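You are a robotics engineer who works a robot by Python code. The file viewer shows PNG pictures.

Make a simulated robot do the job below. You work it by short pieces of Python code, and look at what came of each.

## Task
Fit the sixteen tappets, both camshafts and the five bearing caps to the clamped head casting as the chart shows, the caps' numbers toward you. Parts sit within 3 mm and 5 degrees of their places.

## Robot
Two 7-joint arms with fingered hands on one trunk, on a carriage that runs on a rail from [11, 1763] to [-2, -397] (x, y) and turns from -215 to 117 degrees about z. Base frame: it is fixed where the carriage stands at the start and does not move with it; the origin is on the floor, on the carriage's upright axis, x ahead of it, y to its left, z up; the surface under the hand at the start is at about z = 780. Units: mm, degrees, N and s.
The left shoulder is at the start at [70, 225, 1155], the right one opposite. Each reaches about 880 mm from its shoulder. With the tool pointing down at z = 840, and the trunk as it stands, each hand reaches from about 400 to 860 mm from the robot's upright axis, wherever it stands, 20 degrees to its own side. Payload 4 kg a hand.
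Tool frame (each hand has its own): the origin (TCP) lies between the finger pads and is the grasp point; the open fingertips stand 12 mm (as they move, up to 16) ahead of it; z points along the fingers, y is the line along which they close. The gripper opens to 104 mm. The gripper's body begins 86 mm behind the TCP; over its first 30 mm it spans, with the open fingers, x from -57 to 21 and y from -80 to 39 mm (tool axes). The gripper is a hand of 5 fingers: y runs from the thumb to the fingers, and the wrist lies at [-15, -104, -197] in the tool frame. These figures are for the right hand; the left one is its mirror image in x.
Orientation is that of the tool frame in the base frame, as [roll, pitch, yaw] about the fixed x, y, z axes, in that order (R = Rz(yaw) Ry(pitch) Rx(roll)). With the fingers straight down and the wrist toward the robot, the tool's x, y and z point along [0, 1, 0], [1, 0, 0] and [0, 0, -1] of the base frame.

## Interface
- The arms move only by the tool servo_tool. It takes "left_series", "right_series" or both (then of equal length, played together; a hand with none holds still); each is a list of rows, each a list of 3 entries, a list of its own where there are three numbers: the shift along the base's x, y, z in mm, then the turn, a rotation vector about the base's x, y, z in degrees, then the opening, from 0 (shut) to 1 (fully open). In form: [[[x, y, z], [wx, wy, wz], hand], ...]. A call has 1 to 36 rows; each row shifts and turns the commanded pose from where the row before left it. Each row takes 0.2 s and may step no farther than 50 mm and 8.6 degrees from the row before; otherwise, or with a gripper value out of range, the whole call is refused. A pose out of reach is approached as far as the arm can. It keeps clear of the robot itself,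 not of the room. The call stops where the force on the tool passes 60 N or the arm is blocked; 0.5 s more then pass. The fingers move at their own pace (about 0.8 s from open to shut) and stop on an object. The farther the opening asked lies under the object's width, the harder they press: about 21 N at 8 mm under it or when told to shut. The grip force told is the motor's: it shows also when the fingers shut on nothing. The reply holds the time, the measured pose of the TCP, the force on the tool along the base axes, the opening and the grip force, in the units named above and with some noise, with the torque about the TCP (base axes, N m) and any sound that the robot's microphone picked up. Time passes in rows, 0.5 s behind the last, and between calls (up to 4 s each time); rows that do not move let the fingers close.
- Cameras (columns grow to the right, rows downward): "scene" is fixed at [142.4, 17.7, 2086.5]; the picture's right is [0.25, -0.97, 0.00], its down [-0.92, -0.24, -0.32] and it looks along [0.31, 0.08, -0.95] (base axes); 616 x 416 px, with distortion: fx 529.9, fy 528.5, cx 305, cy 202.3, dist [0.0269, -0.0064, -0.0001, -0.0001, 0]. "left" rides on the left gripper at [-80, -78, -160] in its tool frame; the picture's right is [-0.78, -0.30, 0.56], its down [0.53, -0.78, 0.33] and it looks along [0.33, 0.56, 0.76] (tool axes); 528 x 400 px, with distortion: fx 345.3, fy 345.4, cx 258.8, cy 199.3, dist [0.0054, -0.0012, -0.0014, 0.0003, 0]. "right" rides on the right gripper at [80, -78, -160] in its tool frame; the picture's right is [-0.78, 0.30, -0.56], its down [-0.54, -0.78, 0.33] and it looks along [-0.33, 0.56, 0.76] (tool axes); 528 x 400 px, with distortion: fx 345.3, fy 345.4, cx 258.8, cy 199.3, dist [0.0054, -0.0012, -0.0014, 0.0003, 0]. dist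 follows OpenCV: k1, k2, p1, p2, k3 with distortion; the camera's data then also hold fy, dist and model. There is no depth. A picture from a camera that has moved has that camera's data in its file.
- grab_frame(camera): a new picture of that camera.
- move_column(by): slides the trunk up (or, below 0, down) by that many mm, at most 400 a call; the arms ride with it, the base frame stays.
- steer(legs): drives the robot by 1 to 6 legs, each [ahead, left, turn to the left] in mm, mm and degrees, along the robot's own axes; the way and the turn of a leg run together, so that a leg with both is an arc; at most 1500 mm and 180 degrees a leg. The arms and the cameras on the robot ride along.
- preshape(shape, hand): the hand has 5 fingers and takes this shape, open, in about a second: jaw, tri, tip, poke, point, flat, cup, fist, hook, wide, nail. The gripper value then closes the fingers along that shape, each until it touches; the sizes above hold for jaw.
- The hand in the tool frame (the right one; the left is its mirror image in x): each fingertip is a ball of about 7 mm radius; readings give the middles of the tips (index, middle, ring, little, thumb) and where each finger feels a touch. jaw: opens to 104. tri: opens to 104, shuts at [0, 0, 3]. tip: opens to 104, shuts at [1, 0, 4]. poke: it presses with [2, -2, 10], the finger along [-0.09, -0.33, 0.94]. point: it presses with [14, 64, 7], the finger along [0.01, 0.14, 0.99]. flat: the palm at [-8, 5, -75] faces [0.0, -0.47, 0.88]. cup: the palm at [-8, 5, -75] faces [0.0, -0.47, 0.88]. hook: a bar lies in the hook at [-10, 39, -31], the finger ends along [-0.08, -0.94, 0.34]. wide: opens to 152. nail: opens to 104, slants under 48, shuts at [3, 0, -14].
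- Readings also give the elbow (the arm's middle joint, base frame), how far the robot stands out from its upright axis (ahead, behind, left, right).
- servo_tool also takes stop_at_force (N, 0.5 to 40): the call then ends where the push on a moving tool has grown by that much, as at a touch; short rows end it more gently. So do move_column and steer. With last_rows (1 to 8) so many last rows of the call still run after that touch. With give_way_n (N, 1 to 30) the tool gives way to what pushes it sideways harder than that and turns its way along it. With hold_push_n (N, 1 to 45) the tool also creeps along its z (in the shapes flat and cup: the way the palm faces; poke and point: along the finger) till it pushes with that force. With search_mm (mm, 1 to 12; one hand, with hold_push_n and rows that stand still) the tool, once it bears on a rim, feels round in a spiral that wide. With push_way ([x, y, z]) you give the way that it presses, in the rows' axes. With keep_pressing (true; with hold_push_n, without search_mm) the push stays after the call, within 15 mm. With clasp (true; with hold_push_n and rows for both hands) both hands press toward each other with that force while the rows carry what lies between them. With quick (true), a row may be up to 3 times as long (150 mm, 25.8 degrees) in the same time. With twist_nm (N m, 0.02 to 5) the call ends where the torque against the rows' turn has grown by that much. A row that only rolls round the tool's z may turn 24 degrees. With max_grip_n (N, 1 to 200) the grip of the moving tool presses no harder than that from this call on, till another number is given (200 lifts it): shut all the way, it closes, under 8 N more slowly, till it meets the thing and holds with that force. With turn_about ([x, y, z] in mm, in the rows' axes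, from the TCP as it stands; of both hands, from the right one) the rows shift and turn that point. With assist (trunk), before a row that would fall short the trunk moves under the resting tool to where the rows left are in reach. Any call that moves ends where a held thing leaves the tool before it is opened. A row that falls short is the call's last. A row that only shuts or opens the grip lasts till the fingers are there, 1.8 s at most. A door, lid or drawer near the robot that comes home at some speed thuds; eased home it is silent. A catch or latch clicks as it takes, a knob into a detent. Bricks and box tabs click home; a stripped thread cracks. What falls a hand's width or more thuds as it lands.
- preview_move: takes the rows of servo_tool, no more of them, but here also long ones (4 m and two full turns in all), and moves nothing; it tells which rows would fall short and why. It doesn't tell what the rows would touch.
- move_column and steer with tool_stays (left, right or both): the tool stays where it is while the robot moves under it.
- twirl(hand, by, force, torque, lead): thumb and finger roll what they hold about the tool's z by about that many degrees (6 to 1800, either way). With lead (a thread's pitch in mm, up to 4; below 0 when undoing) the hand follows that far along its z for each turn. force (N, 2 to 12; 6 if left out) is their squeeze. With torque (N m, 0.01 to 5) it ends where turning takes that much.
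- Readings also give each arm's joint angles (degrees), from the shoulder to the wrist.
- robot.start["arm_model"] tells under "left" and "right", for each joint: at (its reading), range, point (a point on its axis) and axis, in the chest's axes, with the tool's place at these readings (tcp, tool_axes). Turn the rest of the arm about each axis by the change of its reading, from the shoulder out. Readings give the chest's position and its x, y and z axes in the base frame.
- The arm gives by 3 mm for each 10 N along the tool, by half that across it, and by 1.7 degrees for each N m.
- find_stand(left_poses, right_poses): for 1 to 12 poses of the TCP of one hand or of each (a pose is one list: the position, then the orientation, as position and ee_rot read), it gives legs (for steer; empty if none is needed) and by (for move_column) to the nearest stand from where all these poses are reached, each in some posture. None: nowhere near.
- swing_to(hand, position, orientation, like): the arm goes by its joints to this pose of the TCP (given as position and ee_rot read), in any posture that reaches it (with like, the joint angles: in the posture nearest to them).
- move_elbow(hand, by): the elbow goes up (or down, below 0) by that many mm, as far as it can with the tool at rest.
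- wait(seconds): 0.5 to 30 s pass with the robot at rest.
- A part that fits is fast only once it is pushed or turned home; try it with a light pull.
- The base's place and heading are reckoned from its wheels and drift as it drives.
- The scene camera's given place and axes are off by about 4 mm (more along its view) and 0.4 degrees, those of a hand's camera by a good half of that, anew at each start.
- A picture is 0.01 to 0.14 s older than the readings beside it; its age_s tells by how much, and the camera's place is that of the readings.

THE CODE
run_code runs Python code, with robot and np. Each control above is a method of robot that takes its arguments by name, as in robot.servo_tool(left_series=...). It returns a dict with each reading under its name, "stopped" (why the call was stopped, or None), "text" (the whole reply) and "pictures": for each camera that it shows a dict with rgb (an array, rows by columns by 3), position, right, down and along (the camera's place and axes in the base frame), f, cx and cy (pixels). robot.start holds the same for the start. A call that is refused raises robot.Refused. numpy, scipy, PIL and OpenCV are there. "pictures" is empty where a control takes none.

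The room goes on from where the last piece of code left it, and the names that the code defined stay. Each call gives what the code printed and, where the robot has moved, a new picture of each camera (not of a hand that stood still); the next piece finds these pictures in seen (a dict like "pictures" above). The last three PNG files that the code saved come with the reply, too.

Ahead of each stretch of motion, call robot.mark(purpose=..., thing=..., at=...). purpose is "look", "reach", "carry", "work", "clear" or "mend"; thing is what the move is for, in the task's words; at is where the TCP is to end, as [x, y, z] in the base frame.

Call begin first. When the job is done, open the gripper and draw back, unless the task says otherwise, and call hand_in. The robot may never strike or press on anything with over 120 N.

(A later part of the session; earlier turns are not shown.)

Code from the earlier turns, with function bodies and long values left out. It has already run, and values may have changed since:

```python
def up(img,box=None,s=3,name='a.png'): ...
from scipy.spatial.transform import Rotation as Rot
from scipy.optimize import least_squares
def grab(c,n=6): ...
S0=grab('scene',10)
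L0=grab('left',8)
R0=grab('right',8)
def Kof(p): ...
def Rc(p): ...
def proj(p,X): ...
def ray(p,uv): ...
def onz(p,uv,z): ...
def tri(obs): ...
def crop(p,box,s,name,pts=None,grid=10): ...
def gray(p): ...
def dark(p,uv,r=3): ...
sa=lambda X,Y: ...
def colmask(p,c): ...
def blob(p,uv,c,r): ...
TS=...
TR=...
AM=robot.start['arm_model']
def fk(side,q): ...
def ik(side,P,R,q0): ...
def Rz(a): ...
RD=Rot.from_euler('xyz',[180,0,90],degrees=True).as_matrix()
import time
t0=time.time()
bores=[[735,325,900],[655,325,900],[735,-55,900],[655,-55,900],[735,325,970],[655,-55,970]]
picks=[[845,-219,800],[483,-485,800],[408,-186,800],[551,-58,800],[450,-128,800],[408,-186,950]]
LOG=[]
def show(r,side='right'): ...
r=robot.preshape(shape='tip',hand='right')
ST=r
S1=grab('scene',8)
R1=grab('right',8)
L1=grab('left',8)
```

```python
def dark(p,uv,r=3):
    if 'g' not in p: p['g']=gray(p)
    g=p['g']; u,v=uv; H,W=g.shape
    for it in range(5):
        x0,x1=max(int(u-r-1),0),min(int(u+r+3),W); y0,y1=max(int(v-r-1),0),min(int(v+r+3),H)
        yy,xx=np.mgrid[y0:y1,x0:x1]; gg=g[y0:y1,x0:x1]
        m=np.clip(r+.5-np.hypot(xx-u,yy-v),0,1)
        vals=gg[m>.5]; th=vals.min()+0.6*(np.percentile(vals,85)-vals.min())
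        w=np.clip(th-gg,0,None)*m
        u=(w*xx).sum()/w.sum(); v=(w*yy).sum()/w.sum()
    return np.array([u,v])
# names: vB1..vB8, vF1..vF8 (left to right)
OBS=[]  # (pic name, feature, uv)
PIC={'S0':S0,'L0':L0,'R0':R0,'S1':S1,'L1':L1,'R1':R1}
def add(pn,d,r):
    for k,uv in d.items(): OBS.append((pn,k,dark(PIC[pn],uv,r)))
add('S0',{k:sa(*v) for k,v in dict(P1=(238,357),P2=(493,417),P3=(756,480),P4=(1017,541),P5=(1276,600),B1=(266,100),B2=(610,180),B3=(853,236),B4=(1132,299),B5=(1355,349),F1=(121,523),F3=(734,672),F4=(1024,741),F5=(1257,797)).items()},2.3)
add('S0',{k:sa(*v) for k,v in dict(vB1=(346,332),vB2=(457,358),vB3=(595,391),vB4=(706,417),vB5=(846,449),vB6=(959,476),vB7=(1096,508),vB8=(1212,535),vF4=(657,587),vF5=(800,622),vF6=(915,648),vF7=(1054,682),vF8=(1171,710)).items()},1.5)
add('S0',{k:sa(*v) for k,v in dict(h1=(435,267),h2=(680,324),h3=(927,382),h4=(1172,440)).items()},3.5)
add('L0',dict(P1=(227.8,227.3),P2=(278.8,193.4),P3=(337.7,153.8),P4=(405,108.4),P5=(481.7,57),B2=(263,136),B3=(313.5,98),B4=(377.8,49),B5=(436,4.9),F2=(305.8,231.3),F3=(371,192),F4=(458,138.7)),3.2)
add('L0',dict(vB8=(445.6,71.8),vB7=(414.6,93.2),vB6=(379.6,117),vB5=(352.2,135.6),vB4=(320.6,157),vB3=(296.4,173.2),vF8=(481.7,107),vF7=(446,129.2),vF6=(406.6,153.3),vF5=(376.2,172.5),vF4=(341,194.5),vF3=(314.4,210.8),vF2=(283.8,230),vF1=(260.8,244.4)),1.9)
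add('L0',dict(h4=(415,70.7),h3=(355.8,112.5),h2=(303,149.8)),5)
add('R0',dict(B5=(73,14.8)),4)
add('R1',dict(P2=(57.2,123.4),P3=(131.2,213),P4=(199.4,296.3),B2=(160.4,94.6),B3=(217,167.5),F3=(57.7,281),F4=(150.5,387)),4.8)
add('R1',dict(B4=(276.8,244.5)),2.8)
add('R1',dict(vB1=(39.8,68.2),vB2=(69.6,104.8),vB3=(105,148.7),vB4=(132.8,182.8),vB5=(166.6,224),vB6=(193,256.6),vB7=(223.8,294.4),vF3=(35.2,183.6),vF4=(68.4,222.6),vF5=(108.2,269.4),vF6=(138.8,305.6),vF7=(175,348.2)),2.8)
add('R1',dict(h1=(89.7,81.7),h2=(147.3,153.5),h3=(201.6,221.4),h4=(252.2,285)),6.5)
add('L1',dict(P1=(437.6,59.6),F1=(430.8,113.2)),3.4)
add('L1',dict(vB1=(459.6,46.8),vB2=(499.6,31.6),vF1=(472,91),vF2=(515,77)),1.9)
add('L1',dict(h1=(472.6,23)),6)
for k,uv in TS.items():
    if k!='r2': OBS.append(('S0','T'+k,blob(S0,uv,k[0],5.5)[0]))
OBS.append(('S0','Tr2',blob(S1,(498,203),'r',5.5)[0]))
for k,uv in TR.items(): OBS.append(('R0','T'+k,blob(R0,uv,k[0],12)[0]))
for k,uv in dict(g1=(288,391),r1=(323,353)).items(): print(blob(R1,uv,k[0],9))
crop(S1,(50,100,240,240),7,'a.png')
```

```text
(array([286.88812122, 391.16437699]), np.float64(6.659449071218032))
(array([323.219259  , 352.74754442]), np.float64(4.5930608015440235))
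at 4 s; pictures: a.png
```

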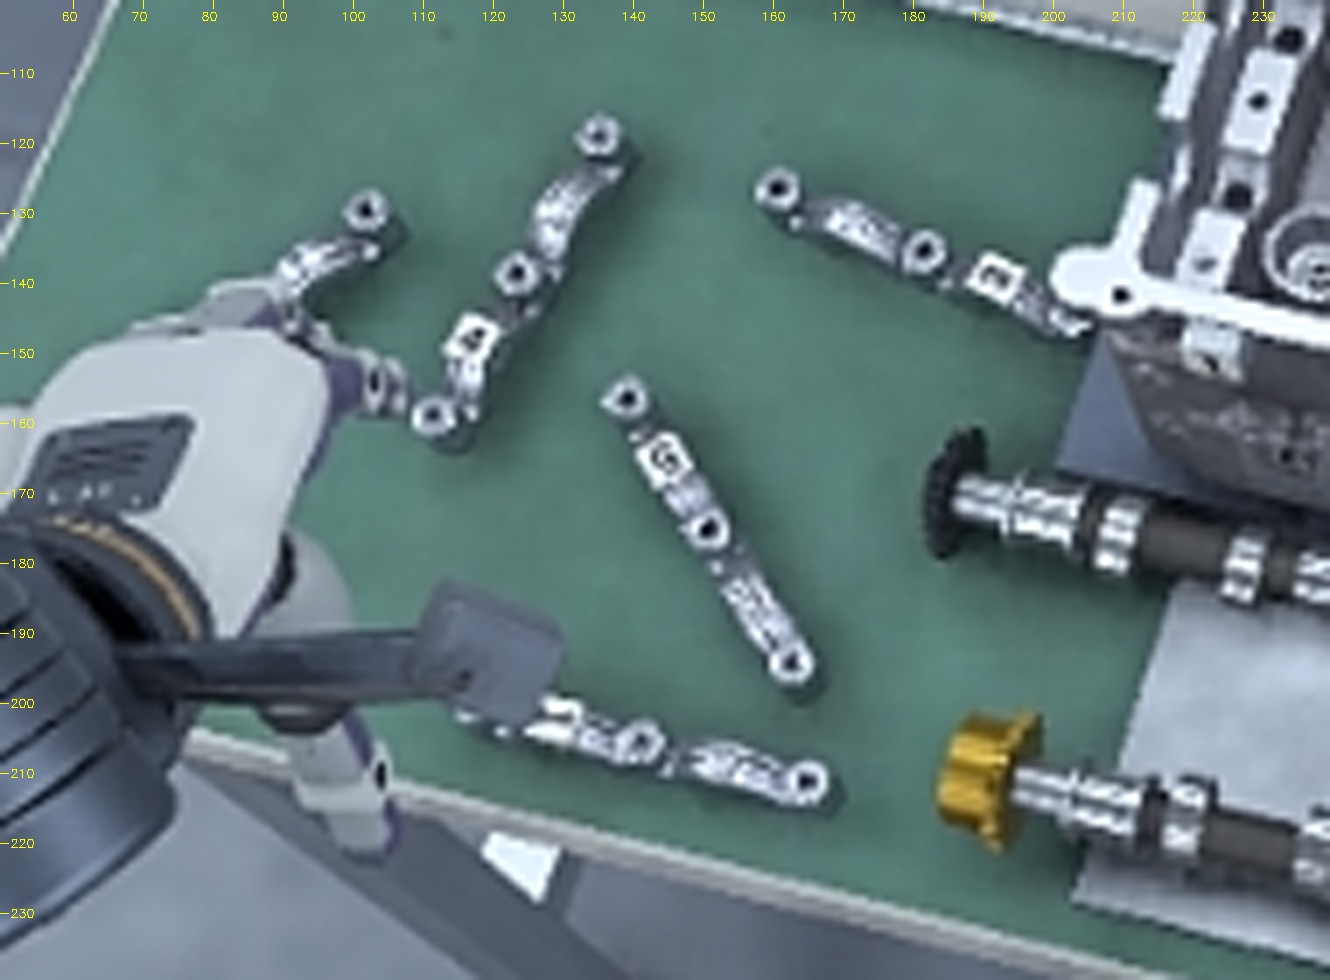

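```python
sb=lambda X,Y:(50+X/7-.5,100+Y/7-.5)
add('S1',{k:sb(*v) for k,v in dict(c2b=(367,210),c4b=(599,135),c4m=(517,273),c4a=(433,414),c3b=(777,188),c3m=(925,250),c5a=(628,398),c5m=(708,529),c5b=(791,663),c1m=(642,743),c1b=(807,780)).items()},1.8)
sc=lambda X,Y:(20+X/6-.5,Y/6-.5)
add('S0',{k:sc(*v) for k,v in dict(c2m=(381,874),c2a=(265,970)).items()},1.8)
lc=lambda X,Y:(230+X/5-.5,Y/5-.5)
add('L1',{k:lc(*v) for k,v in dict(c2b=(197,971),c2m=(132,1111),c2a=(66,1249),c4b=(351,817),c4m=(334,963),c4a=(314,1116),c3b=(522,777),c3m=(686,757),c3a=(869,735),c5a=(473,1021),c5m=(605,1108),c5b=(757,1208),c1a=(460,1369),c1m=(640,1350),c1b=(841,1327)).items()},2.4)
add('L0',{k:(v[0]/3-.5,v[1]/3-.5) for k,v in dict(c2b=(459,1052),c2m=(439,1148),c5a=(591,1056),c5m=(657,1096),c5b=(733,1141),c4a=(527,1131),c4m=(524,1031)).items()},2.0)
OBS.append(('R1','Tg1',blob(R1,(288,391),'g',9)[0]))
CAMOF={'S0':'S','S1':'S','L0':'L','L1':'L','R0':'R','R1':'R'}; STAND={'S0':None,'S1':None,'L0':0,'R0':0,'L1':1,'R1':1}
par={'cx':690,'cy':137,'cz':915,'cyaw':0,'p':108,'a':39,'b':23,'zv':-30,'zr':15,'xh':70,'zh':-50,'capz':810,'capl':60,'tz':805}
for k,v in dict(B1=(105,240),B2=(105,90),B3=(105,-15),B4=(105,-130),B5=(105,-225),F1=(-88,230),F2=(-88,90),F3=(-88,-15),F4=(-88,-130),F5=(-88,-225)).items(): par[k+'x'],par[k+'y']=v
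for k,uv in TS.items(): X=onz(S0,uv,805)[0]; par['T'+k+'x'],par['T'+k+'y']=X[:2]
for i,v in {1:(430,510,-90),2:(560,700,-30),3:(640,480,90),4:(600,620,-10),5:(520,520,-135)}.items(): par[f'c{i}x'],par[f'c{i}y'],par[f'c{i}t']=v
prior={}
for c,(sp,sr) in {'S':(4,.4),'L':(2.3,.23),'R':(2.3,.23)}.items():
    for j in range(6): par[f'{c}{j}_']=0; prior[f'{c}{j}_']=sp if j<3 else sr
for j,s in enumerate((3,3,.3)): par[f'st0{j}']=0; prior[f'st0{j}']=s
def regpic(pn):
    for j in range(6): par[f'{pn}n{j}']=0; prior[f'{pn}n{j}']=0.3 if j<3 else 0.05
for pn in('L0','L1','R0','R1'): regpic(pn)
def cam(pn,q,p=None,c=None):
    p=p or PIC[pn]; c=c or CAMOF[pn]
    R=Rc(p); t=np.array(p['position'],float)
    o=np.array([q[f'{c}{j}_'] for j in range(6)],float)
    if pn and f'{pn}n0' in q: o=o+[q[f'{pn}n{j}'] for j in range(6)]
    t=t+o[:3]@R; R=Rot.from_rotvec(np.radians(o[3:])).as_matrix().T@R
    st=STAND.get(pn)
    if st is not None and f'st{st}0' in q:
        Z=Rz(q[f'st{st}2']); t=Z@t+[q[f'st{st}0'],q[f'st{st}1'],0]; R=R@Z.T
    d=dict(p); d.update(position=t,right=R[0],down=R[1],along=R[2]); return d
def local(k,q):
    if k[0]=='P': return [0,(3-int(k[1]))*q['p'],0]
    if k[0]=='v':
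        i=int(k[2])-1; return [q['a']*(1 if k[1]=='B' else -1),(1.5-i//2)*q['p']+q['b']*(1-2*(i%2)),q['zv']]
    if k[0]=='h': return [q['xh'],(2.5-int(k[1]))*q['p'],q['zh']]
    if k[0] in 'BF': return [q[k+'x'],q[k+'y'],q['zr']]
def c2w(X,q): 
    a=np.radians(q['cyaw']); c,s=np.cos(a),np.sin(a)
    return np.array(X,float)@np.array([[c,s,0],[-s,c,0],[0,0,1]])+[q['cx'],q['cy'],q['cz']]
def point(k,q):
    if k[0]=='T': return np.array([q[k+'x'],q[k+'y'],q['tz']+q.get(k+'dz',0)])
    if k[0]=='c':
        s={'a':-1,'m':0,'b':1}[k[2]]*q['capl']; t=np.radians(q[k[:2]+'t'])
        return np.array([q[k[:2]+'x']+s*np.cos(t),q[k[:2]+'y']+s*np.sin(t),q['capz']])
    return c2w(local(k,q),q)
for k in('g2','r2','r3','b1','b4','y2','r4'): par['T'+k+'dz']=0; prior['T'+k+'dz']=3
def BA(verbose=True):
    names=list(par); pns=sorted({o[0] for o in OBS}); by={pn:[o for o in OBS if o[0]==pn] for pn in pns}
    ks=sorted({o[1] for o in OBS})
    def f(x,det=False):
        q=dict(zip(names,x)); pts={k:point(k,q) for k in ks}; res=[];D={}
        for pn in pns:
            e=proj(cam(pn,q),[pts[o[1]] for o in by[pn]])-np.array([o[2] for o in by[pn]]); D[pn]=e
            res.append(e.ravel()/0.3)
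        if det: return D
        res.append([q[k]/s for k,s in prior.items()])
        return np.concatenate(res)
    s=least_squares(f,[par[k] for k in names],loss='soft_l1',x_scale='jac',max_nfev=40)
    par.update(zip(names,s.x)); sd=dict(zip(names,np.sqrt(np.diag(np.linalg.pinv(s.jac.T@s.jac)))))
    D=f(s.x,True)
    if verbose:
        for pn in pns: print(pn,'rms',np.sqrt((D[pn]**2).mean()).round(2),[(o[1],e.round(1).tolist()) for o,e in zip(by[pn],D[pn]) if np.hypot(*e)>0.8])
        print('; '.join(f'{k}={par[k]:.2f}±{sd[k]:.2f}' for k in names if 'n' not in k))
    return sd
sd=BA()
```

```text
L0 rms 0.33 [('P5', [1.5, -1.1])]
L1 rms 0.09 []
R0 rms 0.05 []
R1 rms 0.25 []
S0 rms 0.17 [('P5', [0.8, 0.2])]
S1 rms 0.1 []
cx=683.82±3.44; cy=133.01±2.02; cz=928.58±4.34; cyaw=-0.14±0.19; p=107.26±0.62; a=39.69±0.25; b=24.10±0.16; zv=-37.38±0.42; zr=10.99±0.85; xh=86.30±0.65; zh=-53.46±0.77; capz=799.58±5.20; capl=63.28±0.42; tz=795.79±5.15; B1x=110.52±1.17; B1y=235.73±1.58; B2x=110.07±0.91; B2y=89.10±0.63; B3x=110.06±0.91; B3y=-13.47±0.32; B4x=110.18±0.91; B4y=-129.53±0.80; B5x=110.09±0.96; B5y=-221.10±1.31; F1x=-86.52±0.84; F1y=235.27±1.38; F2x=-87.05±0.84; F2y=89.30±0.73; F3x=-86.94±0.64; F3y=-13.10±0.31; F4x=-87.23±0.66; F4y=-128.99±0.80; F5x=-87.28±1.02; F5y=-220.90±1.45; Tr1x=842.75±4.80; Tr1y=-223.22±3.28; Tg1x=749.55±4.22; Tg1y=-203.93±3.09; Ty1x=781.57±4.54; Ty1y=-293.81±3.52; Tg2x=694.44±4.11; Tg2y=-206.21±3.04; Tr2x=675.06±4.26; Tr2y=-351.66±3.80; Tr3x=617.62±3.62; Tr3y=-150.37±2.75; Tb1x=613.39±3.70; Tb1y=-216.22±3.02; Tr4x=548.56±3.39; Tr4y=-60.37±2.46; Tb2x=556.40±3.39; Tb2y=-151.14±2.79; Tb3x=593.19±3.99; Tb3y=-438.80±4.15; Tb4x=491.27±3.37; Tb4y=-229.92±3.15; Ty2x=502.98±3.37; Ty2y=-289.58±3.35; Ty3x=447.22±3.00; Ty3y=-130.42±2.67; Tg3x=520.11±3.70; Tg3y=-420.00±4.03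; Tg4x=404.60±2.97; Tg4y=-187.84±2.90; Ty4x=477.78±3.71; Ty4y=-489.06±4.38; c1x=440.07±2.74; c1y=526.49±2.73; c1t=-89.43±0.35; c2x=560.44±3.40; c2y=730.30±3.84; c2t=-29.45±0.45; c3x=652.41±3.61; c3y=489.05±2.72; c3t=79.93±0.41; c4x=605.29±3.48; c4y=634.60±3.37; c4t=-9.01±0.38; c5x=524.48±3.04; c5y=530.40±2.79; c5t=-132.06±0.30; S0_=-2.41±2.85; S1_=-1.18±3.00; S2_=1.09±3.66; S3_=-0.24±0.15; S4_=0.13±0.11; S5_=0.30±0.18; L0_=-0.80±1.90; L1_=1.07±1.90; L2_=-1.55±2.71; L3_=-0.01±0.14; L4_=0.13±0.13; L5_=-0.19±0.16; R0_=0.53±1.79; R1_=-0.51±1.83; R2_=5.39±3.53; R3_=-0.19±0.18; R4_=0.03±0.14; R5_=-0.10±0.15; st00=1.83±1.30; st01=-0.63±1.65; st02=0.01±0.08; Tg2dz=0.57±2.55; Tr2dz=-0.14±2.99; Tr3dz=0.34±2.15; Tb1dz=0.78±2.61; Tb4dz=-0.00±3.00; Ty2dz=2.65±3.05; Tr4dz=-0.00±3.00
at 4 s; pictures: none, as the robot has not moved
```

```python
from scipy.ndimage import map_coordinates
par['P1dy']=0;par['P5dy']=0
_local=local
def local(k,q):
    v=_local(k,q)
    if k in('P1','P5'): v[1]+=q[k+'dy']
    return v
sd=BA(False); print({k:round(par[k],2) for k in('P1dy','P5dy','cz','p','a','b','zv','tz')})
def circ(c,r,n=48,R=None):
    t=np.linspace(0,2*np.pi,n,endpoint=False); X=np.c_[r*np.cos(t),r*np.sin(t),0*t]
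    if R is not None: X=X@R.T
    return X+c
def samp(p,uv,img=None):
    if 'g' not in p: p['g']=gray(p)
    return map_coordinates(p['g'] if img is None else img,[uv[:,1],uv[:,0]],order=1,mode='nearest')
def ringscore(p,c,r,w=1.8):
    f=lambda rr:samp(p,proj(p,circ(c,rr)))
    return np.mean(2*f(r)-f(r-w)-f(r+w))
from scipy.optimize import minimize
for pn,ks in(('R1',['vB2','vB3','vB4','vB5','vB6','vF3','vF4','vF5','vF6']),('L0',['vB8','vB6','vF8','vF6','vF3'])):
    p=cam(pn,par)
    for k in ks:
        c=point(k,par)
        best=max(((ringscore(p,c+[0,0,dz],r),dz,r) for dz in np.arange(6,20,.5) for r in np.arange(15,20,.25)))
        s=minimize(lambda x:-ringscore(p,c+[x[0],x[1],best[1]],x[2]),[0,0,best[2]],method='Nelder-Mead',options=dict(initial_simplex=np.array([[0,0,best[2]]]*4)+np.r_[np.zeros((1,3)),np.eye(3)*.5]))
        print(pn,k,np.round(best,2),s.x.round(2))
p=cam('R1',par)
for i in(1,2,3):
    c=c2w([0,(2.5-i)*par['p'],0],par)
    print('tube',max(((ringscore(p,c+[0,0,dz],r,2.5),dz,r) for dz in np.arange(-20,20,.5) for r in np.arange(10,18,.25))))
p=cam('R0',par)
for k in('b1','y2','g1'):
    c=point('T'+k,par); print(k,[(float(r),round(float(samp(p,proj(p,circ(c,r))).mean()))) for r in np.arange(10,18,.5)])
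crop(R0,(60,110,210,280),9,'a.png')
```

```text
{'P1dy': np.float64(0.27), 'P5dy': np.float64(2.21), 'cz': np.float64(931.23), 'p': np.float64(106.96), 'a': np.float64(39.55), 'b': np.float64(24.02), 'zv': np.float64(-37.38), 'tz': np.float64(799.11)}
R1 vB2 [102.18  13.5   16.5 ] [-0.33  0.21 16.47]
R1 vB3 [114.09  13.    16.5 ] [-0.15  0.06 16.49]
R1 vB4 [109.06  13.    16.5 ] [-0.16  0.14 16.42]
R1 vB5 [92.17 12.5  16.5 ] [-0.08 -0.42 16.56]
R1 vB6 [86.6 12.5 16.5] [-0.06 -0.55 16.53]
R1 vF3 [172.17  13.    16.5 ] [-8.000e-02 -1.000e-02  1.637e+01]
R1 vF4 [144.26  12.5   16.5 ] [-0.08  0.14 16.41]
R1 vF5 [138.15  11.5   16.5 ] [-0.02 -0.41 16.48]
R1 vF6 [122.75  12.    16.5 ] [-0.11 -0.47 16.46]
L0 vB8 [40.24 12.5  16.5 ] [-0.02  0.43 16.49]
L0 vB6 [36.67 13.   16.5 ] [-0.23 -0.67 16.44]
L0 vF8 [63.25 12.5  16.5 ] [ 0.13  0.42 16.59]
L0 vF6 [62.59 13.   16.5 ] [-0.12 -0.65 16.41]
L0 vF3 [62.51 13.   16.25] [ 0.04  0.11 16.38]
tube (np.float64(204.00271634852416), np.float64(-6.0), np.float64(13.0))
tube (np.float64(227.93717563612634), np.float64(-6.0), np.float64(13.0))
tube (np.float64(187.734533003459), np.float64(-6.5), np.float64(13.25))
b1 [(10.0, 116), (10.5, 120), (11.0, 133), (11.5, 153), (12.0, 179), (12.5, 200), (13.0, 204), (13.5, 188), (14.0, 158), (14.5, 122), (15.0, 91), (15.5, 71), (16.0, 63), (16.5, 61), (17.0, 64), (17.5, 66)]
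y2 [(10.0, 191), (10.5, 191), (11.0, 194), (11.5, 199), (12.0, 206), (12.5, 209), (13.0, 200), (13.5, 173), (14.0, 135), (14.5, 99), (15.0, 73), (15.5, 62), (16.0, 60), (16.5, 62), (17.0, 64), (17.5, 65)]
g1 [(10.0, 124), (10.5, 126), (11.0, 128), (11.5, 131), (12.0, 133), (12.5, 134), (13.0, 132), (13.5, 127), (14.0, 120), (14.5, 111), (15.0, 103), (15.5, 95), (16.0, 90), (16.5, 87), (17.0, 86), (17.5, 86)]
at 4 s; pictures: a.png
```

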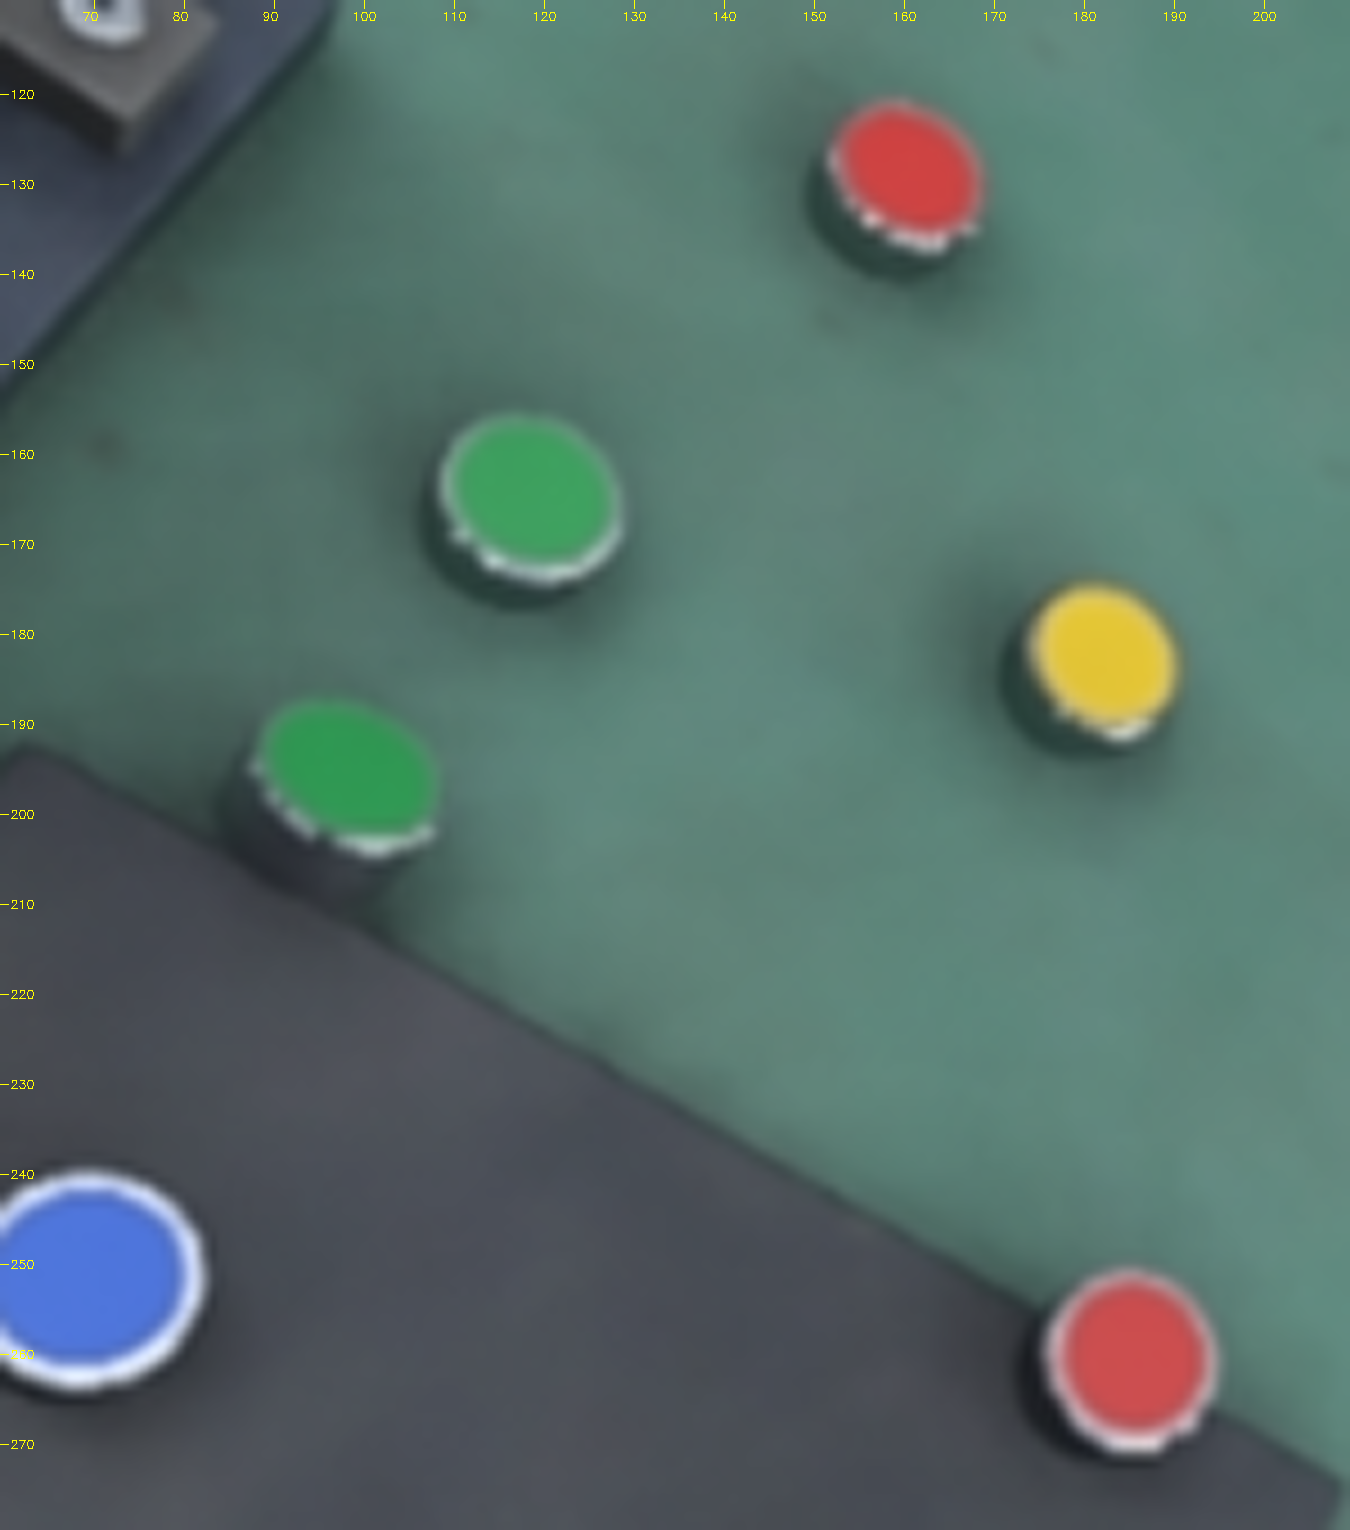

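```python
from scipy.spatial.transform import Slerp
def pose(side='right',r=None):
    r=r or ST; return np.array(r[side+'_position'],float),Rot.from_euler('xyz',r[side+'_ee_rot'],degrees=True).as_matrix()
OPEN={'right':1.0,'left':1.0}
def rounded(pts,rad=40):
    pts=[np.array(p,float) for p in pts]; out=[pts[0]]
    for i in range(1,len(pts)-1):
        a,b,c=pts[i-1],pts[i],pts[i+1]; la,lc_=np.linalg.norm(a-b),np.linalg.norm(c-b)
        ra=min(rad,la*(0.5 if i>1 else 0.75)); rc=min(rad,lc_*(0.5 if i<len(pts)-2 else 0.75))
        p0=b+(a-b)/max(la,1e-9)*ra; p2=b+(c-b)/max(lc_,1e-9)*rc
        for t in np.linspace(0,1,12): out.append((1-t)**2*p0+2*t*(1-t)*b+t*t*p2)
    out.append(pts[-1]); return np.array(out)
def plan(side,wps,R1=None,op=None,vmax=46,rad=40,rwin=(0.1,0.9),owin=(0.1,0.7),start=None,acc=18,nmin=2,via=None):
    P0,R0_=start or pose(side); R1=R0_ if R1 is None else R1
    C=rounded([P0]+list(wps),rad); s=np.r_[0,np.cumsum(np.linalg.norm(np.diff(C,axis=0),axis=1))]; L=s[-1]
    rv=Rot.from_matrix(R1@R0_.T).as_rotvec() if via is None else np.radians(via)
    o0=OPEN[side]; op=o0 if op is None else op
    for n in range(nmin,80):
        k=np.arange(n); w=np.minimum(np.minimum(k+.7,n-k-.4)*acc,vmax)
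        if w.sum()<L: continue
        f=np.r_[0,np.cumsum(w)/w.sum()]
        fr=np.clip((f-rwin[0])/(rwin[1]-rwin[0]),0,1)
        if np.degrees(np.linalg.norm(rv))*np.diff(fr).max()<8.3: break
    Ps=np.c_[[np.interp(f*L,s,C[:,j]) for j in range(3)]].T
    Rs=[Rot.from_rotvec(rv*x).as_matrix()@R0_ for x in fr]
    fo=np.clip((f-owin[0])/(owin[1]-owin[0]),0,1)
    rows=[[(Ps[i+1]-Ps[i]).round(3).tolist(),np.degrees(rv*(fr[i+1]-fr[i])).round(3).tolist(),float(round(o0+(op-o0)*fo[i+1],4))] for i in range(n)]
    return rows,Ps,Rs
def run(side,rows,**kw):
    global ST
    r=robot.servo_tool(**{side+'_series':rows},**kw); ST=r; OPEN[side]=rows[-1][2]; LOG.append(r['text']); return r
def brief(r=None,side='right'):
    r=r or ST
    print('stop',r['stopped'],'| t',r['time'],'P',r[side+'_position'],r[side+'_ee_rot'],'F',r[side+'_contact_force'],'w',r[side+'_grip_width'],'g',r[side+'_grasp_force'])
    for k in r:
        if k not in robot.start: print('   *',k,r[k])
def Y(a): return Rz(a)@RD
T=point('Tb1',par); tgt=np.array([T[0],T[1],860])
rows,Ps,Rs=plan('right',[[620,-190,1040],tgt],Y(0),46/104,rad=120)
print(len(rows),Ps.round(0).tolist())
print(robot.preview_move(right_series=rows)['text'])
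robot.mark(purpose='reach',thing='blue tappet',at=tgt.tolist())
r=run('right',rows); show(r)
H1=grab('right',4); crop(H1,(0,0,528,400),3,'a.png',proj(cam(None,par,H1,'R'),[point('T'+k,par) for k in TS]),grid=20)
```

```text
12 [[643.0, 59.0, 1104.0], [642.0, 48.0, 1102.0], [640.0, 21.0, 1095.0], [636.0, -20.0, 1084.0], [632.0, -61.0, 1073.0], [628.0, -101.0, 1061.0], [624.0, -138.0, 1042.0], [621.0, -169.0, 1013.0], [617.0, -191.0, 978.0], [615.0, -204.0, 938.0], [612.0, -210.0, 896.0], [611.0, -214.0, 870.0], [611.0, -215.0, 860.0]]
every row is in reach
right fingertips at the last pose, as now bent (base frame): [[668.0, -215.0, 856.0], [606.0, -225.0, 901.0], [602.0, -241.0, 910.0], [601.0, -252.0, 914.0], [551.0, -216.0, 857.0]]
stopped None
time 6.7
right_position [609.3, -216.6, 858.7]
right_ee_rot [-179.7, -0.2, 90.1]
right_contact_force [0.2, 0.3, -0.5]
right_ft_torque [0.01, 0.01, 0.03]
right_grip_width 45.1
right_grasp_force 0.0
right_fingertips [[0.0, 29.9, 4.0], [-9.2, -3.8, -47.3], [-25.1, -6.8, -54.7], [-36.1, -8.3, -62.4], [0.0, -29.6, 3.0]]
right_joint angles [42.5, 99.8, -66.4, 111.1, -124.6, 38.9, -123.7]
* right joints allow a turn about the tool's z of [330.0, -10.0]
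at 7 s; pictures: scene, right, a.png
```

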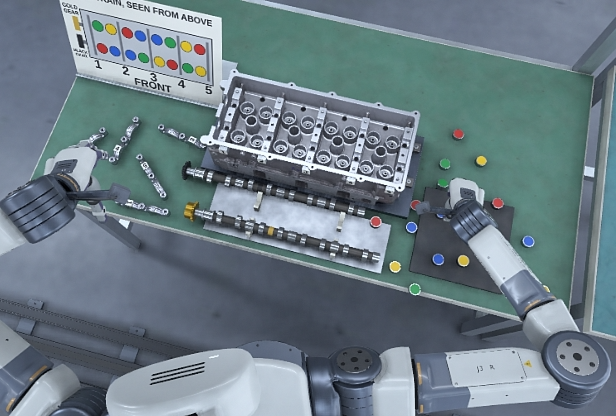

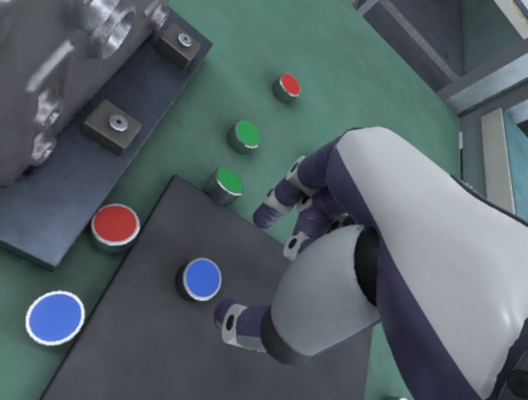

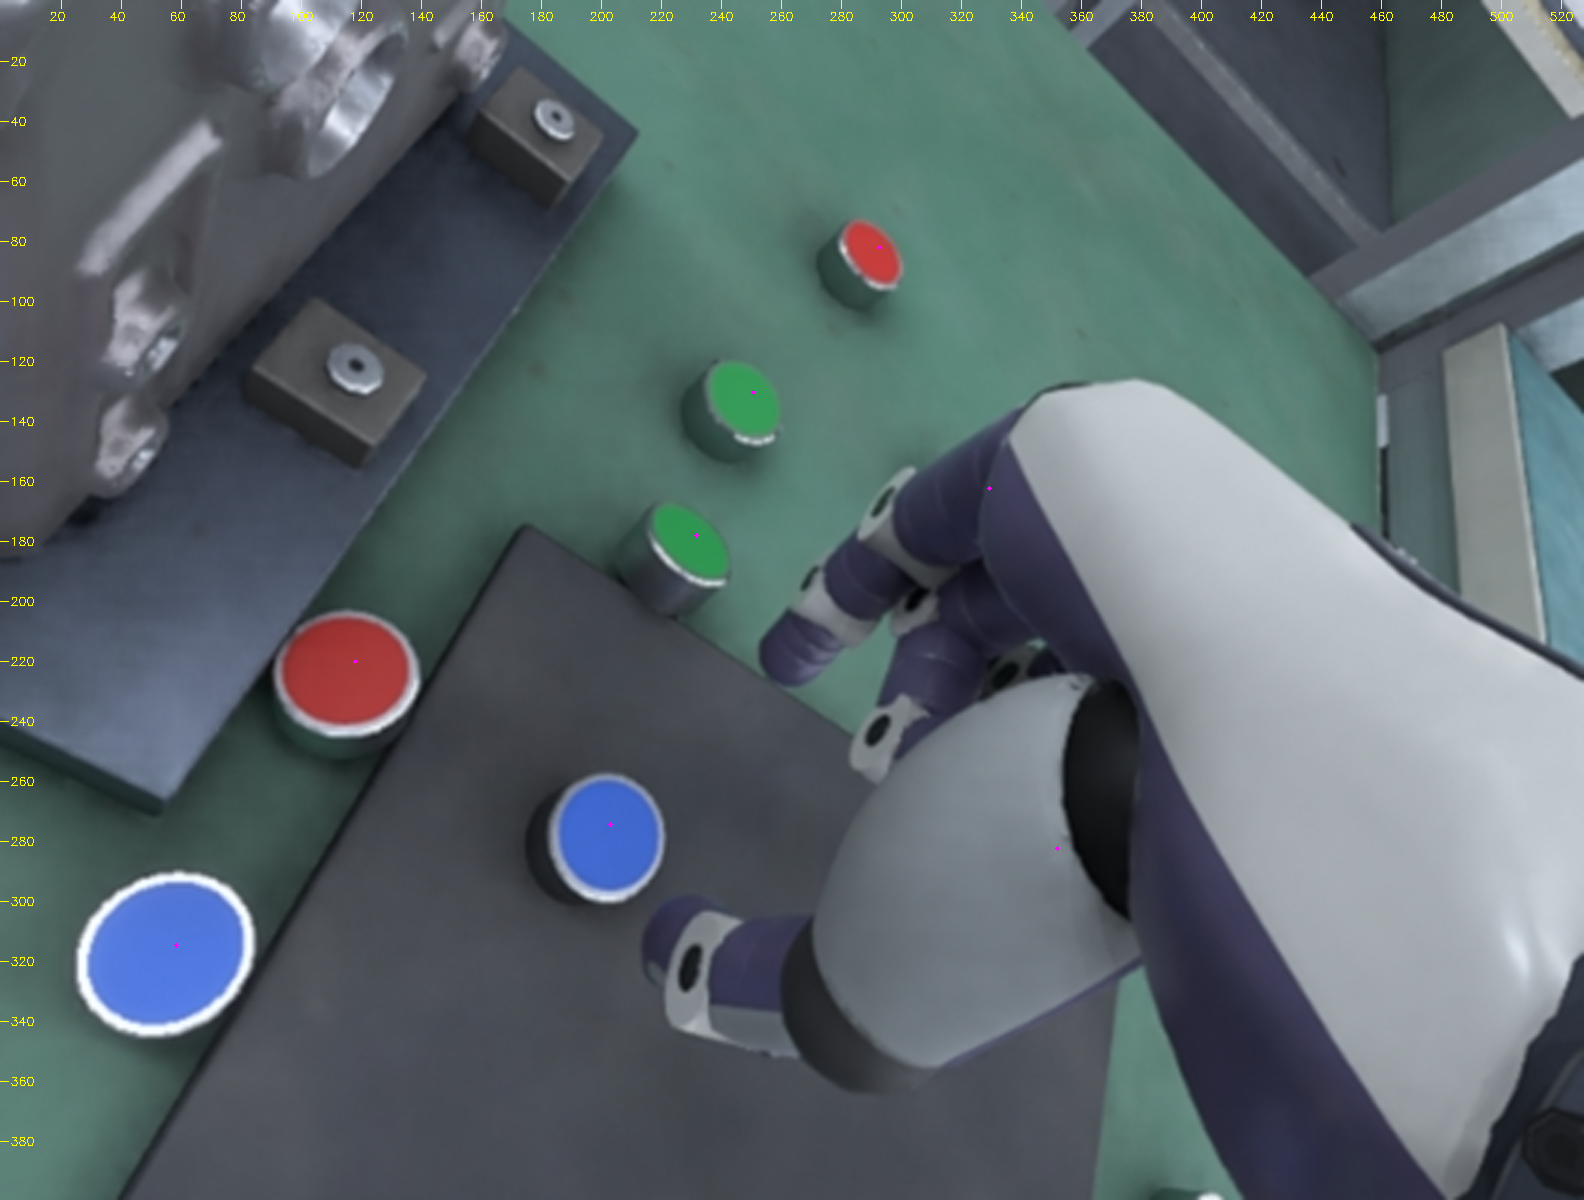

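```python
S2=grab('scene',8)
def toolpose(p,side='right'):
    # tool pose from the nominal mount of the camera
    sg=1 if side=='right' else -1
    return np.array(p['position'])-Rc(p).T@MOUNT[side].dot(np.array([80*sg,-78,-160.])), Rc(p).T@MOUNT[side]
MOUNT={}
for side,p in(('right',robot.start['pictures']['right']),('left',robot.start['pictures']['left'])):
    P_,R_=pose(side,robot.start); MOUNT[side]=Rc(p)@R_; print(side,(R_.T@(p['position']-P_)).round(1),MOUNT[side].round(4).tolist())
print(toolpose(H1)[0],Rot.from_matrix(toolpose(H1)[1]).as_euler('xyz',degrees=True))
def edgepts(p,c,ctr,R=None,r0=12,n=40,span=4):
    m=colmask(p,c); 
    top=np.median(samp(p,proj(p,circ(ctr,r0*.55,R=R)),m))
    rs=np.arange(r0-span,r0+span,.1); A=np.array([proj(p,circ(ctr,r,n,R)) for r in rs])
    V=np.array([samp(p,a,m) for a in A]); out=[]
    th=top*(0.55 if c!='g' else 0.62)
    for j in range(n):
        v=V[:,j]; i=np.argmax(v<th)
        if i==0: continue
        t=(v[i-1]-th)/(v[i-1]-v[i]); uv=A[i-1,j]*(1-t)+A[i,j]*t
        if 1<uv[0]<526 and 1<uv[1]<398: out.append(uv)
    return np.array(out)
def Rn(tx,ty): return Rot.from_rotvec(np.radians([tx,ty,0])).as_matrix()
def discfit(p,c,ctr,tilt=(0,0),free_tilt=False,rfix=None,r0=12):
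    ctr=np.array(ctr,float); tilt=np.array(tilt,float); r=rfix or r0
    for it in range(3):
        E=edgepts(p,c,ctr,Rn(*tilt),r,span=5 if it==0 else 3); d=ray(p,E); o=np.array(p['position'])
        def un(x):
            C=np.array([x[0],x[1],x[2] if rfix else ctr[2]]); rr=rfix or x[2]
            return C,rr,(x[3:5] if free_tilt else tilt)
        def f(x):
            C,rr,tl=un(x); n=Rn(*tl)[:,2]; X=o+d*(((C-o)@n)/(d@n))[:,None]
            return np.linalg.norm(X-C,axis=1)-rr
        x0=[ctr[0],ctr[1],ctr[2] if rfix else r]+(list(tilt) if free_tilt else [])
        s=least_squares(f,x0,loss='soft_l1',f_scale=.2); ctr,r,tilt=un(s.x)
    return ctr,r,np.array(tilt),np.std(s.fun),len(E)
p=cam(None,par,H1,'R')
for k,uv in dict(r1=(290,84),g1=(247,132),g2=(230,179),r3=(115,222),b1=(202,277),b2=(55,317)).items():
    c0=onz(p,uv,point('T'+k,par)[2])[0]
    print(k,*[np.round(v,2) for v in discfit(p,k[0],c0,free_tilt=True)])
crop(H1,(190,160,300,345),8,'a.png',proj(p,toolpose(H1)[0]+np.array(ST['right_fingertips'])[[0,4]]@toolpose(H1)[1].T))
crop(S2,(350,110,580,310),6,'b.png')
```

```text
right [  79.6  -77.8 -159.9] [[-0.7764, 0.2962, -0.5564], [-0.5342, -0.7777, 0.3314], [-0.3345, 0.5545, 0.762]]
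left [ -79.7  -77.3 -159.7] [[-0.777, -0.2955, 0.5558], [0.5335, -0.7777, 0.3325], [0.334, 0.5549, 0.7619]]
[ 608.7534459  -217.21044569  858.8879326 ] [-1.79837700e+02 -1.37670356e-01  9.00770438e+01]
r1 [ 834.29 -220.81  799.11] 11.33 [0.4  1.05] 0.09 40
g1 [ 742.26 -201.77  799.11] 11.24 [-0.73  0.66] 0.07 40
g2 [ 688.83 -204.82  799.68] 11.5 [-0.08 21.68] 0.07 40
r3 [ 612.36 -149.28  799.41] 11.77 [-12.72   2.16] 0.05 40
b1 [ 608.59 -216.21  799.87] 12.21 [-0.33  0.22] 0.04 40
b2 [ 552.37 -150.    799.11] 11.56 [ 1.64 -3.46] 0.04 40
at 7 s; pictures: a.png, b.png
```

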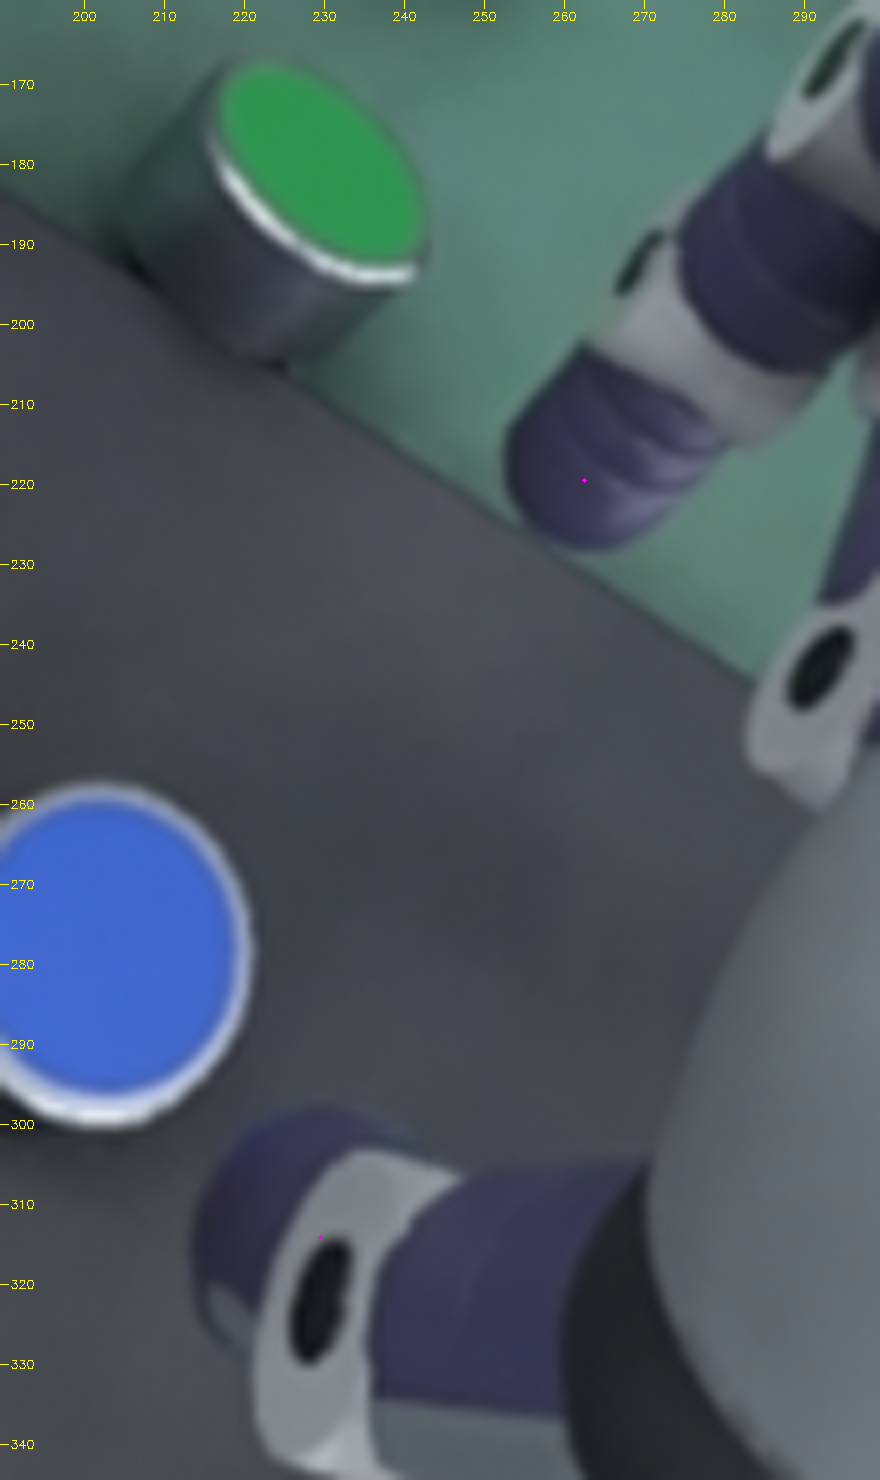

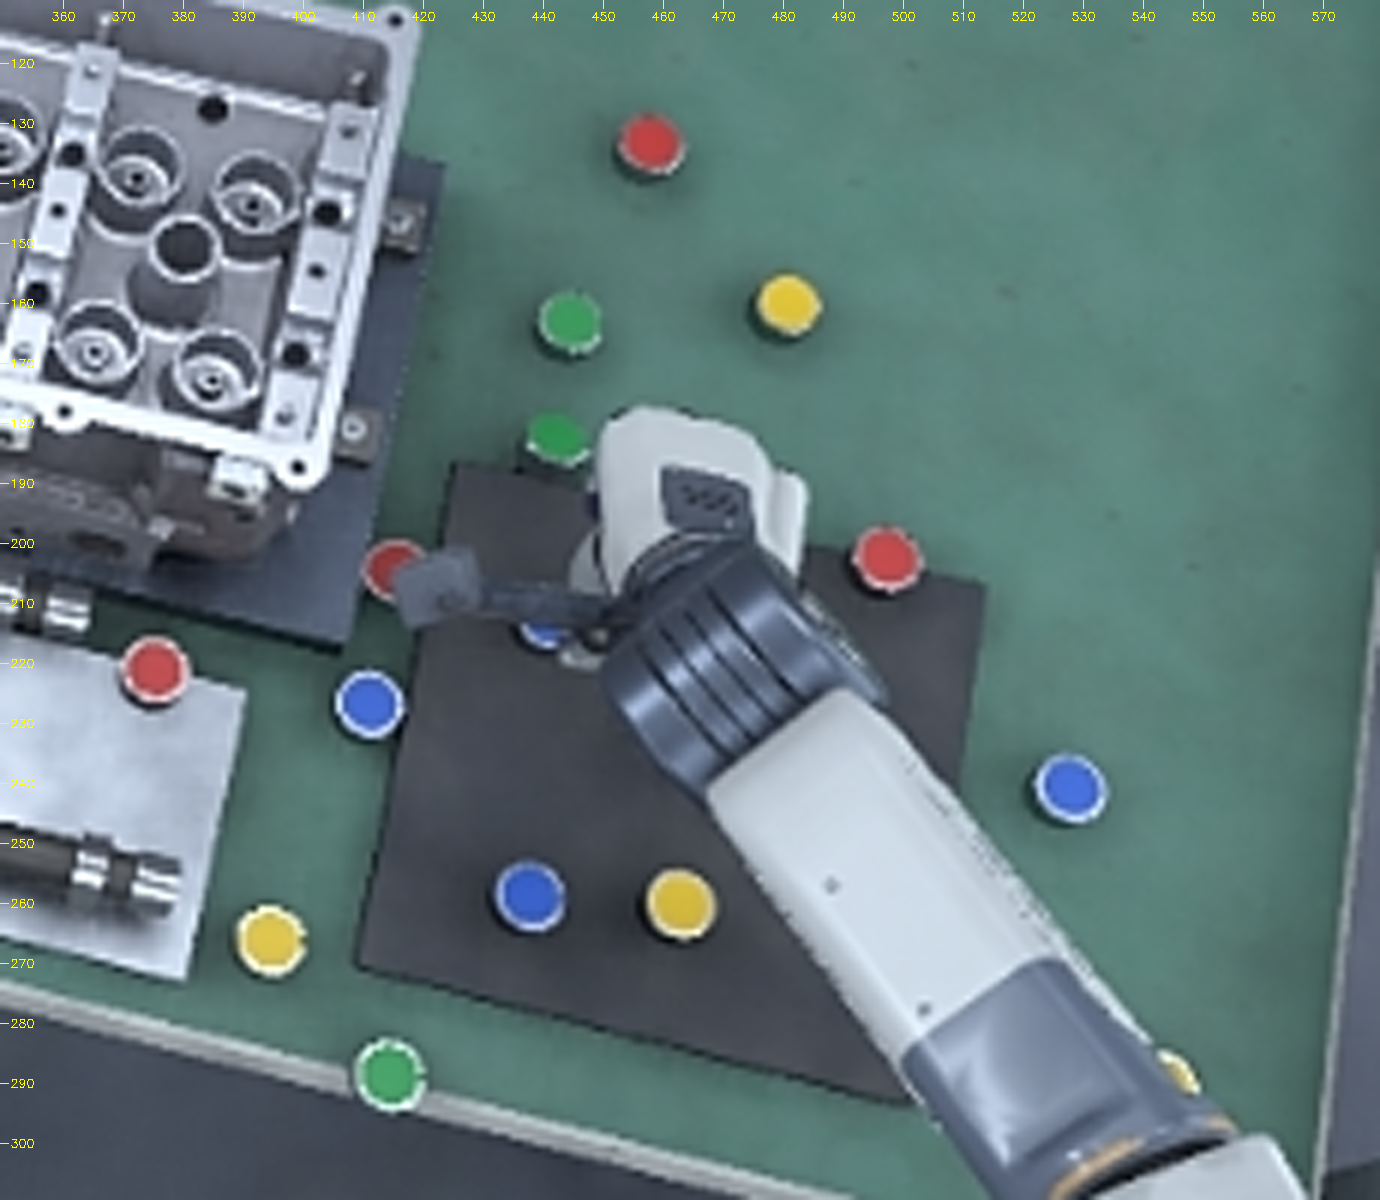

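```python
def colmask(p,c):
    key='m'+c
    if key not in p:
        a=p['rgb'].astype(float); R,G,B=a[...,0],a[...,1],a[...,2]
        p[key]={'r':R-(G+B)/2,'y':(R+G)/2-B,'b':B-(R+G)/2,'g':G-(R*.3+B*.7)}[c]
    return p[key]
def newpic(pn,p,c='R',st=1):
    PIC[pn]=p; CAMOF[pn]=c; STAND[pn]=st if c!='S' else None
    if c!='S': regpic(pn)
newpic('H1',H1); newpic('S2',S2,'S')
OBS=[o for o in OBS if o[1][0]!='T']
TILT={k:(0,0) for k in TS}; TILT['g2']=(0,21.7); TILT['r3']=(-12.7,2)
def addT(pn,k,uv=None,ft=False):
    p=cam(pn,par); c0=point('T'+k,par)
    if uv is not None: c0=onz(p,uv,c0[2])[0]
    c,r,tl,sd_,n=discfit(p,k[0],c0,TILT[k],free_tilt=ft)
    OBS.append((pn,'T'+k,proj(p,c)[0])); return c.round(1),round(r,2),tl.round(1),round(sd_,2),n
for k,uv in dict(r1=(290,84),g1=(247,132),g2=(230,179),r3=(115,222),b1=(202,277),b2=(55,317)).items(): print('H1',k,addT('H1',k,uv,True))
for k,uv in TR.items(): print('R0',k,addT('R0',k,uv,True))
for k,uv in TS.items(): print('S',k,addT('S0' if k!='r2' else 'S2',k,uv))
for k in('g2','r2','r3','b1','b4','y2','r4','b2'): par['T'+k+'dz']=3; prior['T'+k+'dz']=10
_point=point
def point(k,q):
    if k[0]=='X': return np.array([q[k+'x'],q[k+'y'],q[k+'z']])
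    return _point(k,q)
for k,v in dict(X1=(740,-105,805),X2=(650,-105,805)).items(): par[k+'x'],par[k+'y'],par[k+'z']=v
add('H1',dict(X1=(185,38.6),X2=(118.6,121.6)),2.5); add('R0',dict(X1=(70.4,109.5),X2=(18.8,165)),1.8)
sd=BA()
```

```text
H1 r1 (array([ 834.2, -220.8,  799.1]), np.float64(11.46), array([0.1, 0.8]), np.float64(0.07), 40)
H1 g1 (array([ 742.3, -201.8,  799.1]), np.float64(11.43), array([-1. ,  0.1]), np.float64(0.06), 40)
H1 g2 (array([ 688.9, -204.8,  799.7]), np.float64(11.67), array([-0.1, 21.3]), np.float64(0.07), 40)
H1 r3 (array([ 612.3, -149.4,  799.4]), np.float64(11.85), array([-13. ,   1.1]), np.float64(0.04), 40)
H1 b1 (array([ 608.5, -216.3,  799.9]), np.float64(12.35), array([-0.5, -0.1]), np.float64(0.03), 40)
H1 b2 (array([ 552.4, -150. ,  799.1]), np.float64(11.71), array([ 0.4, -0.9]), np.float64(0.04), 40)
R0 r1 (array([ 838.7, -222.7,  799.1]), np.float64(11.4), array([-0.4,  1.1]), np.float64(0.08), 40)
R0 g1 (array([ 746.4, -203.4,  799.1]), np.float64(11.16), array([-0.1, -0.7]), np.float64(0.05), 40)
R0 y1 (array([ 777.9, -292.9,  799.1]), np.float64(11.47), array([-0.1,  0.3]), np.float64(0.08), 40)
R0 g2 (array([ 691.6, -205.5,  799.7]), np.float64(11.37), array([-0.8, 21.6]), np.float64(0.09), 40)
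R0 r2 (array([ 672.1, -350.5,  799. ]), np.float64(11.51), array([-1.1,  0.5]), np.float64(0.05), 40)
R0 r3 (array([ 615. , -150. ,  799.4]), np.float64(11.61), array([-12.7,   0.8]), np.float64(0.11), 40)
R0 b1 (array([ 610.8, -215.5,  799.9]), np.float64(11.84), array([ 0.3, -0.5]), np.float64(0.06), 40)
R0 y2 (array([ 500.7, -288.6,  801.7]), np.float64(11.68), array([-0.1, -1.1]), np.float64(0.04), 40)
S r1 (array([ 839.2, -222.2,  799.1]), np.float64(10.93), array([0., 0.]), np.float64(0.1), 40)
S g1 (array([ 746.1, -202.8,  799.1]), np.float64(10.97), array([0., 0.]), np.float64(0.11), 40)
S y1 (array([ 777.8, -292.5,  799.1]), np.float64(10.99), array([0., 0.]), np.float64(0.12), 40)
S g2 (array([ 691.3, -205.7,  799.7]), np.float64(11.24), array([ 0. , 21.7]), np.float64(0.29), 40)
S r2 (array([ 671.5, -350.2,  799. ]), np.float64(11.06), array([0., 0.]), np.float64(0.13), 40)
S r3 (array([ 614.7, -150. ,  799.4]), np.float64(10.8), array([-12.7,   2. ]), np.float64(0.07), 40)
S b1 (array([ 610.9, -216.1,  799.9]), np.float64(12.01), array([0., 0.]), np.float64(0.12), 40)
S r4 (array([546.1, -60. , 799.1]), np.float64(10.9), array([0., 0.]), np.float64(0.12), 40)
S b2 (array([ 554. , -150. ,  799.1]), np.float64(11.66), array([0., 0.]), np.float64(0.28), 40)
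S b3 (array([ 590.2, -437.8,  799.1]), np.float64(12.47), array([0., 0.]), np.float64(0.08), 14)
S b4 (array([ 489.6, -229. ,  799.1]), np.float64(11.91), array([0., 0.]), np.float64(0.13), 40)
S y2 (array([ 501.1, -288.5,  801.7]), np.float64(11.09), array([0., 0.]), np.float64(0.12), 40)
S y3 (array([ 445.2, -129.6,  799.1]), np.float64(10.81), array([0., 0.]), np.float64(0.2), 40)
S g3 (array([ 517.6, -418.5,  799.1]), np.float64(10.6), array([0., 0.]), np.float64(0.18), 40)
S g4 (array([ 402.7, -187. ,  799.1]), np.float64(10.8), array([0., 0.]), np.float64(0.12), 40)
Traceback (most recent call last):
  File "code14", line 21, in <module>
    for k,uv in TS.items(): print('S',k,addT('S0' if k!='r2' else 'S2',k,uv))
                                        ~~~~^^^^^^^^^^^^^^^^^^^^^^^^^^^^^^^^
  File "code14", line 17, in addT
    c,r,tl,sd_,n=discfit(p,k[0],c0,TILT[k],free_tilt=ft)
                 ~~~~~~~^^^^^^^^^^^^^^^^^^^^^^^^^^^^^^^^
  File "code13", line 27, in discfit
    E=edgepts(p,c,ctr,Rn(*tilt),r,span=5 if it==0 else 3); d=ray(p,E); o=np.array(p['position'])
                                                             ~~~^^^^^
  File "code2", line 22, in ray
    n=cv2.undistortPoints(np.array(uv,float).reshape(-1,1,2),Kof(p),np.array(p['dist'],float)).reshape(-1,2)
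      ~~~~~~~~~~~~~~~~~~~^^^^^^^^^^^^^^^^^^^^^^^^^^^^^^^^^^^^^^^^^^^^^^^^^^^^^^^^^^^^^^^^^^^^^
cv2.error: OpenCV(4.12.0) /io/opencv/modules/calib3d/src/undistort.dispatch.cpp:347: error: (-215:Assertion failed) CV_IS_MAT(_src) && CV_IS_MAT(_dst) && (_src->rows == 1 || _src->cols == 1) && (_dst->rows == 1 || _dst->cols == 1) && _src->cols + _src->rows - 1 == _dst->rows + _dst->cols - 1 && (CV_MAT_TYPE(_src->type) == CV_32FC2 || CV_MAT_TYPE(_src->type) == CV_64FC2) && (CV_MAT_TYPE(_dst->type) == CV_32FC2 || CV_MAT_TYPE(_dst->type) == CV_64FC2) in function 'cvUndistortPointsInternal'
at 7 s; pictures: none, as the robot has not moved
```

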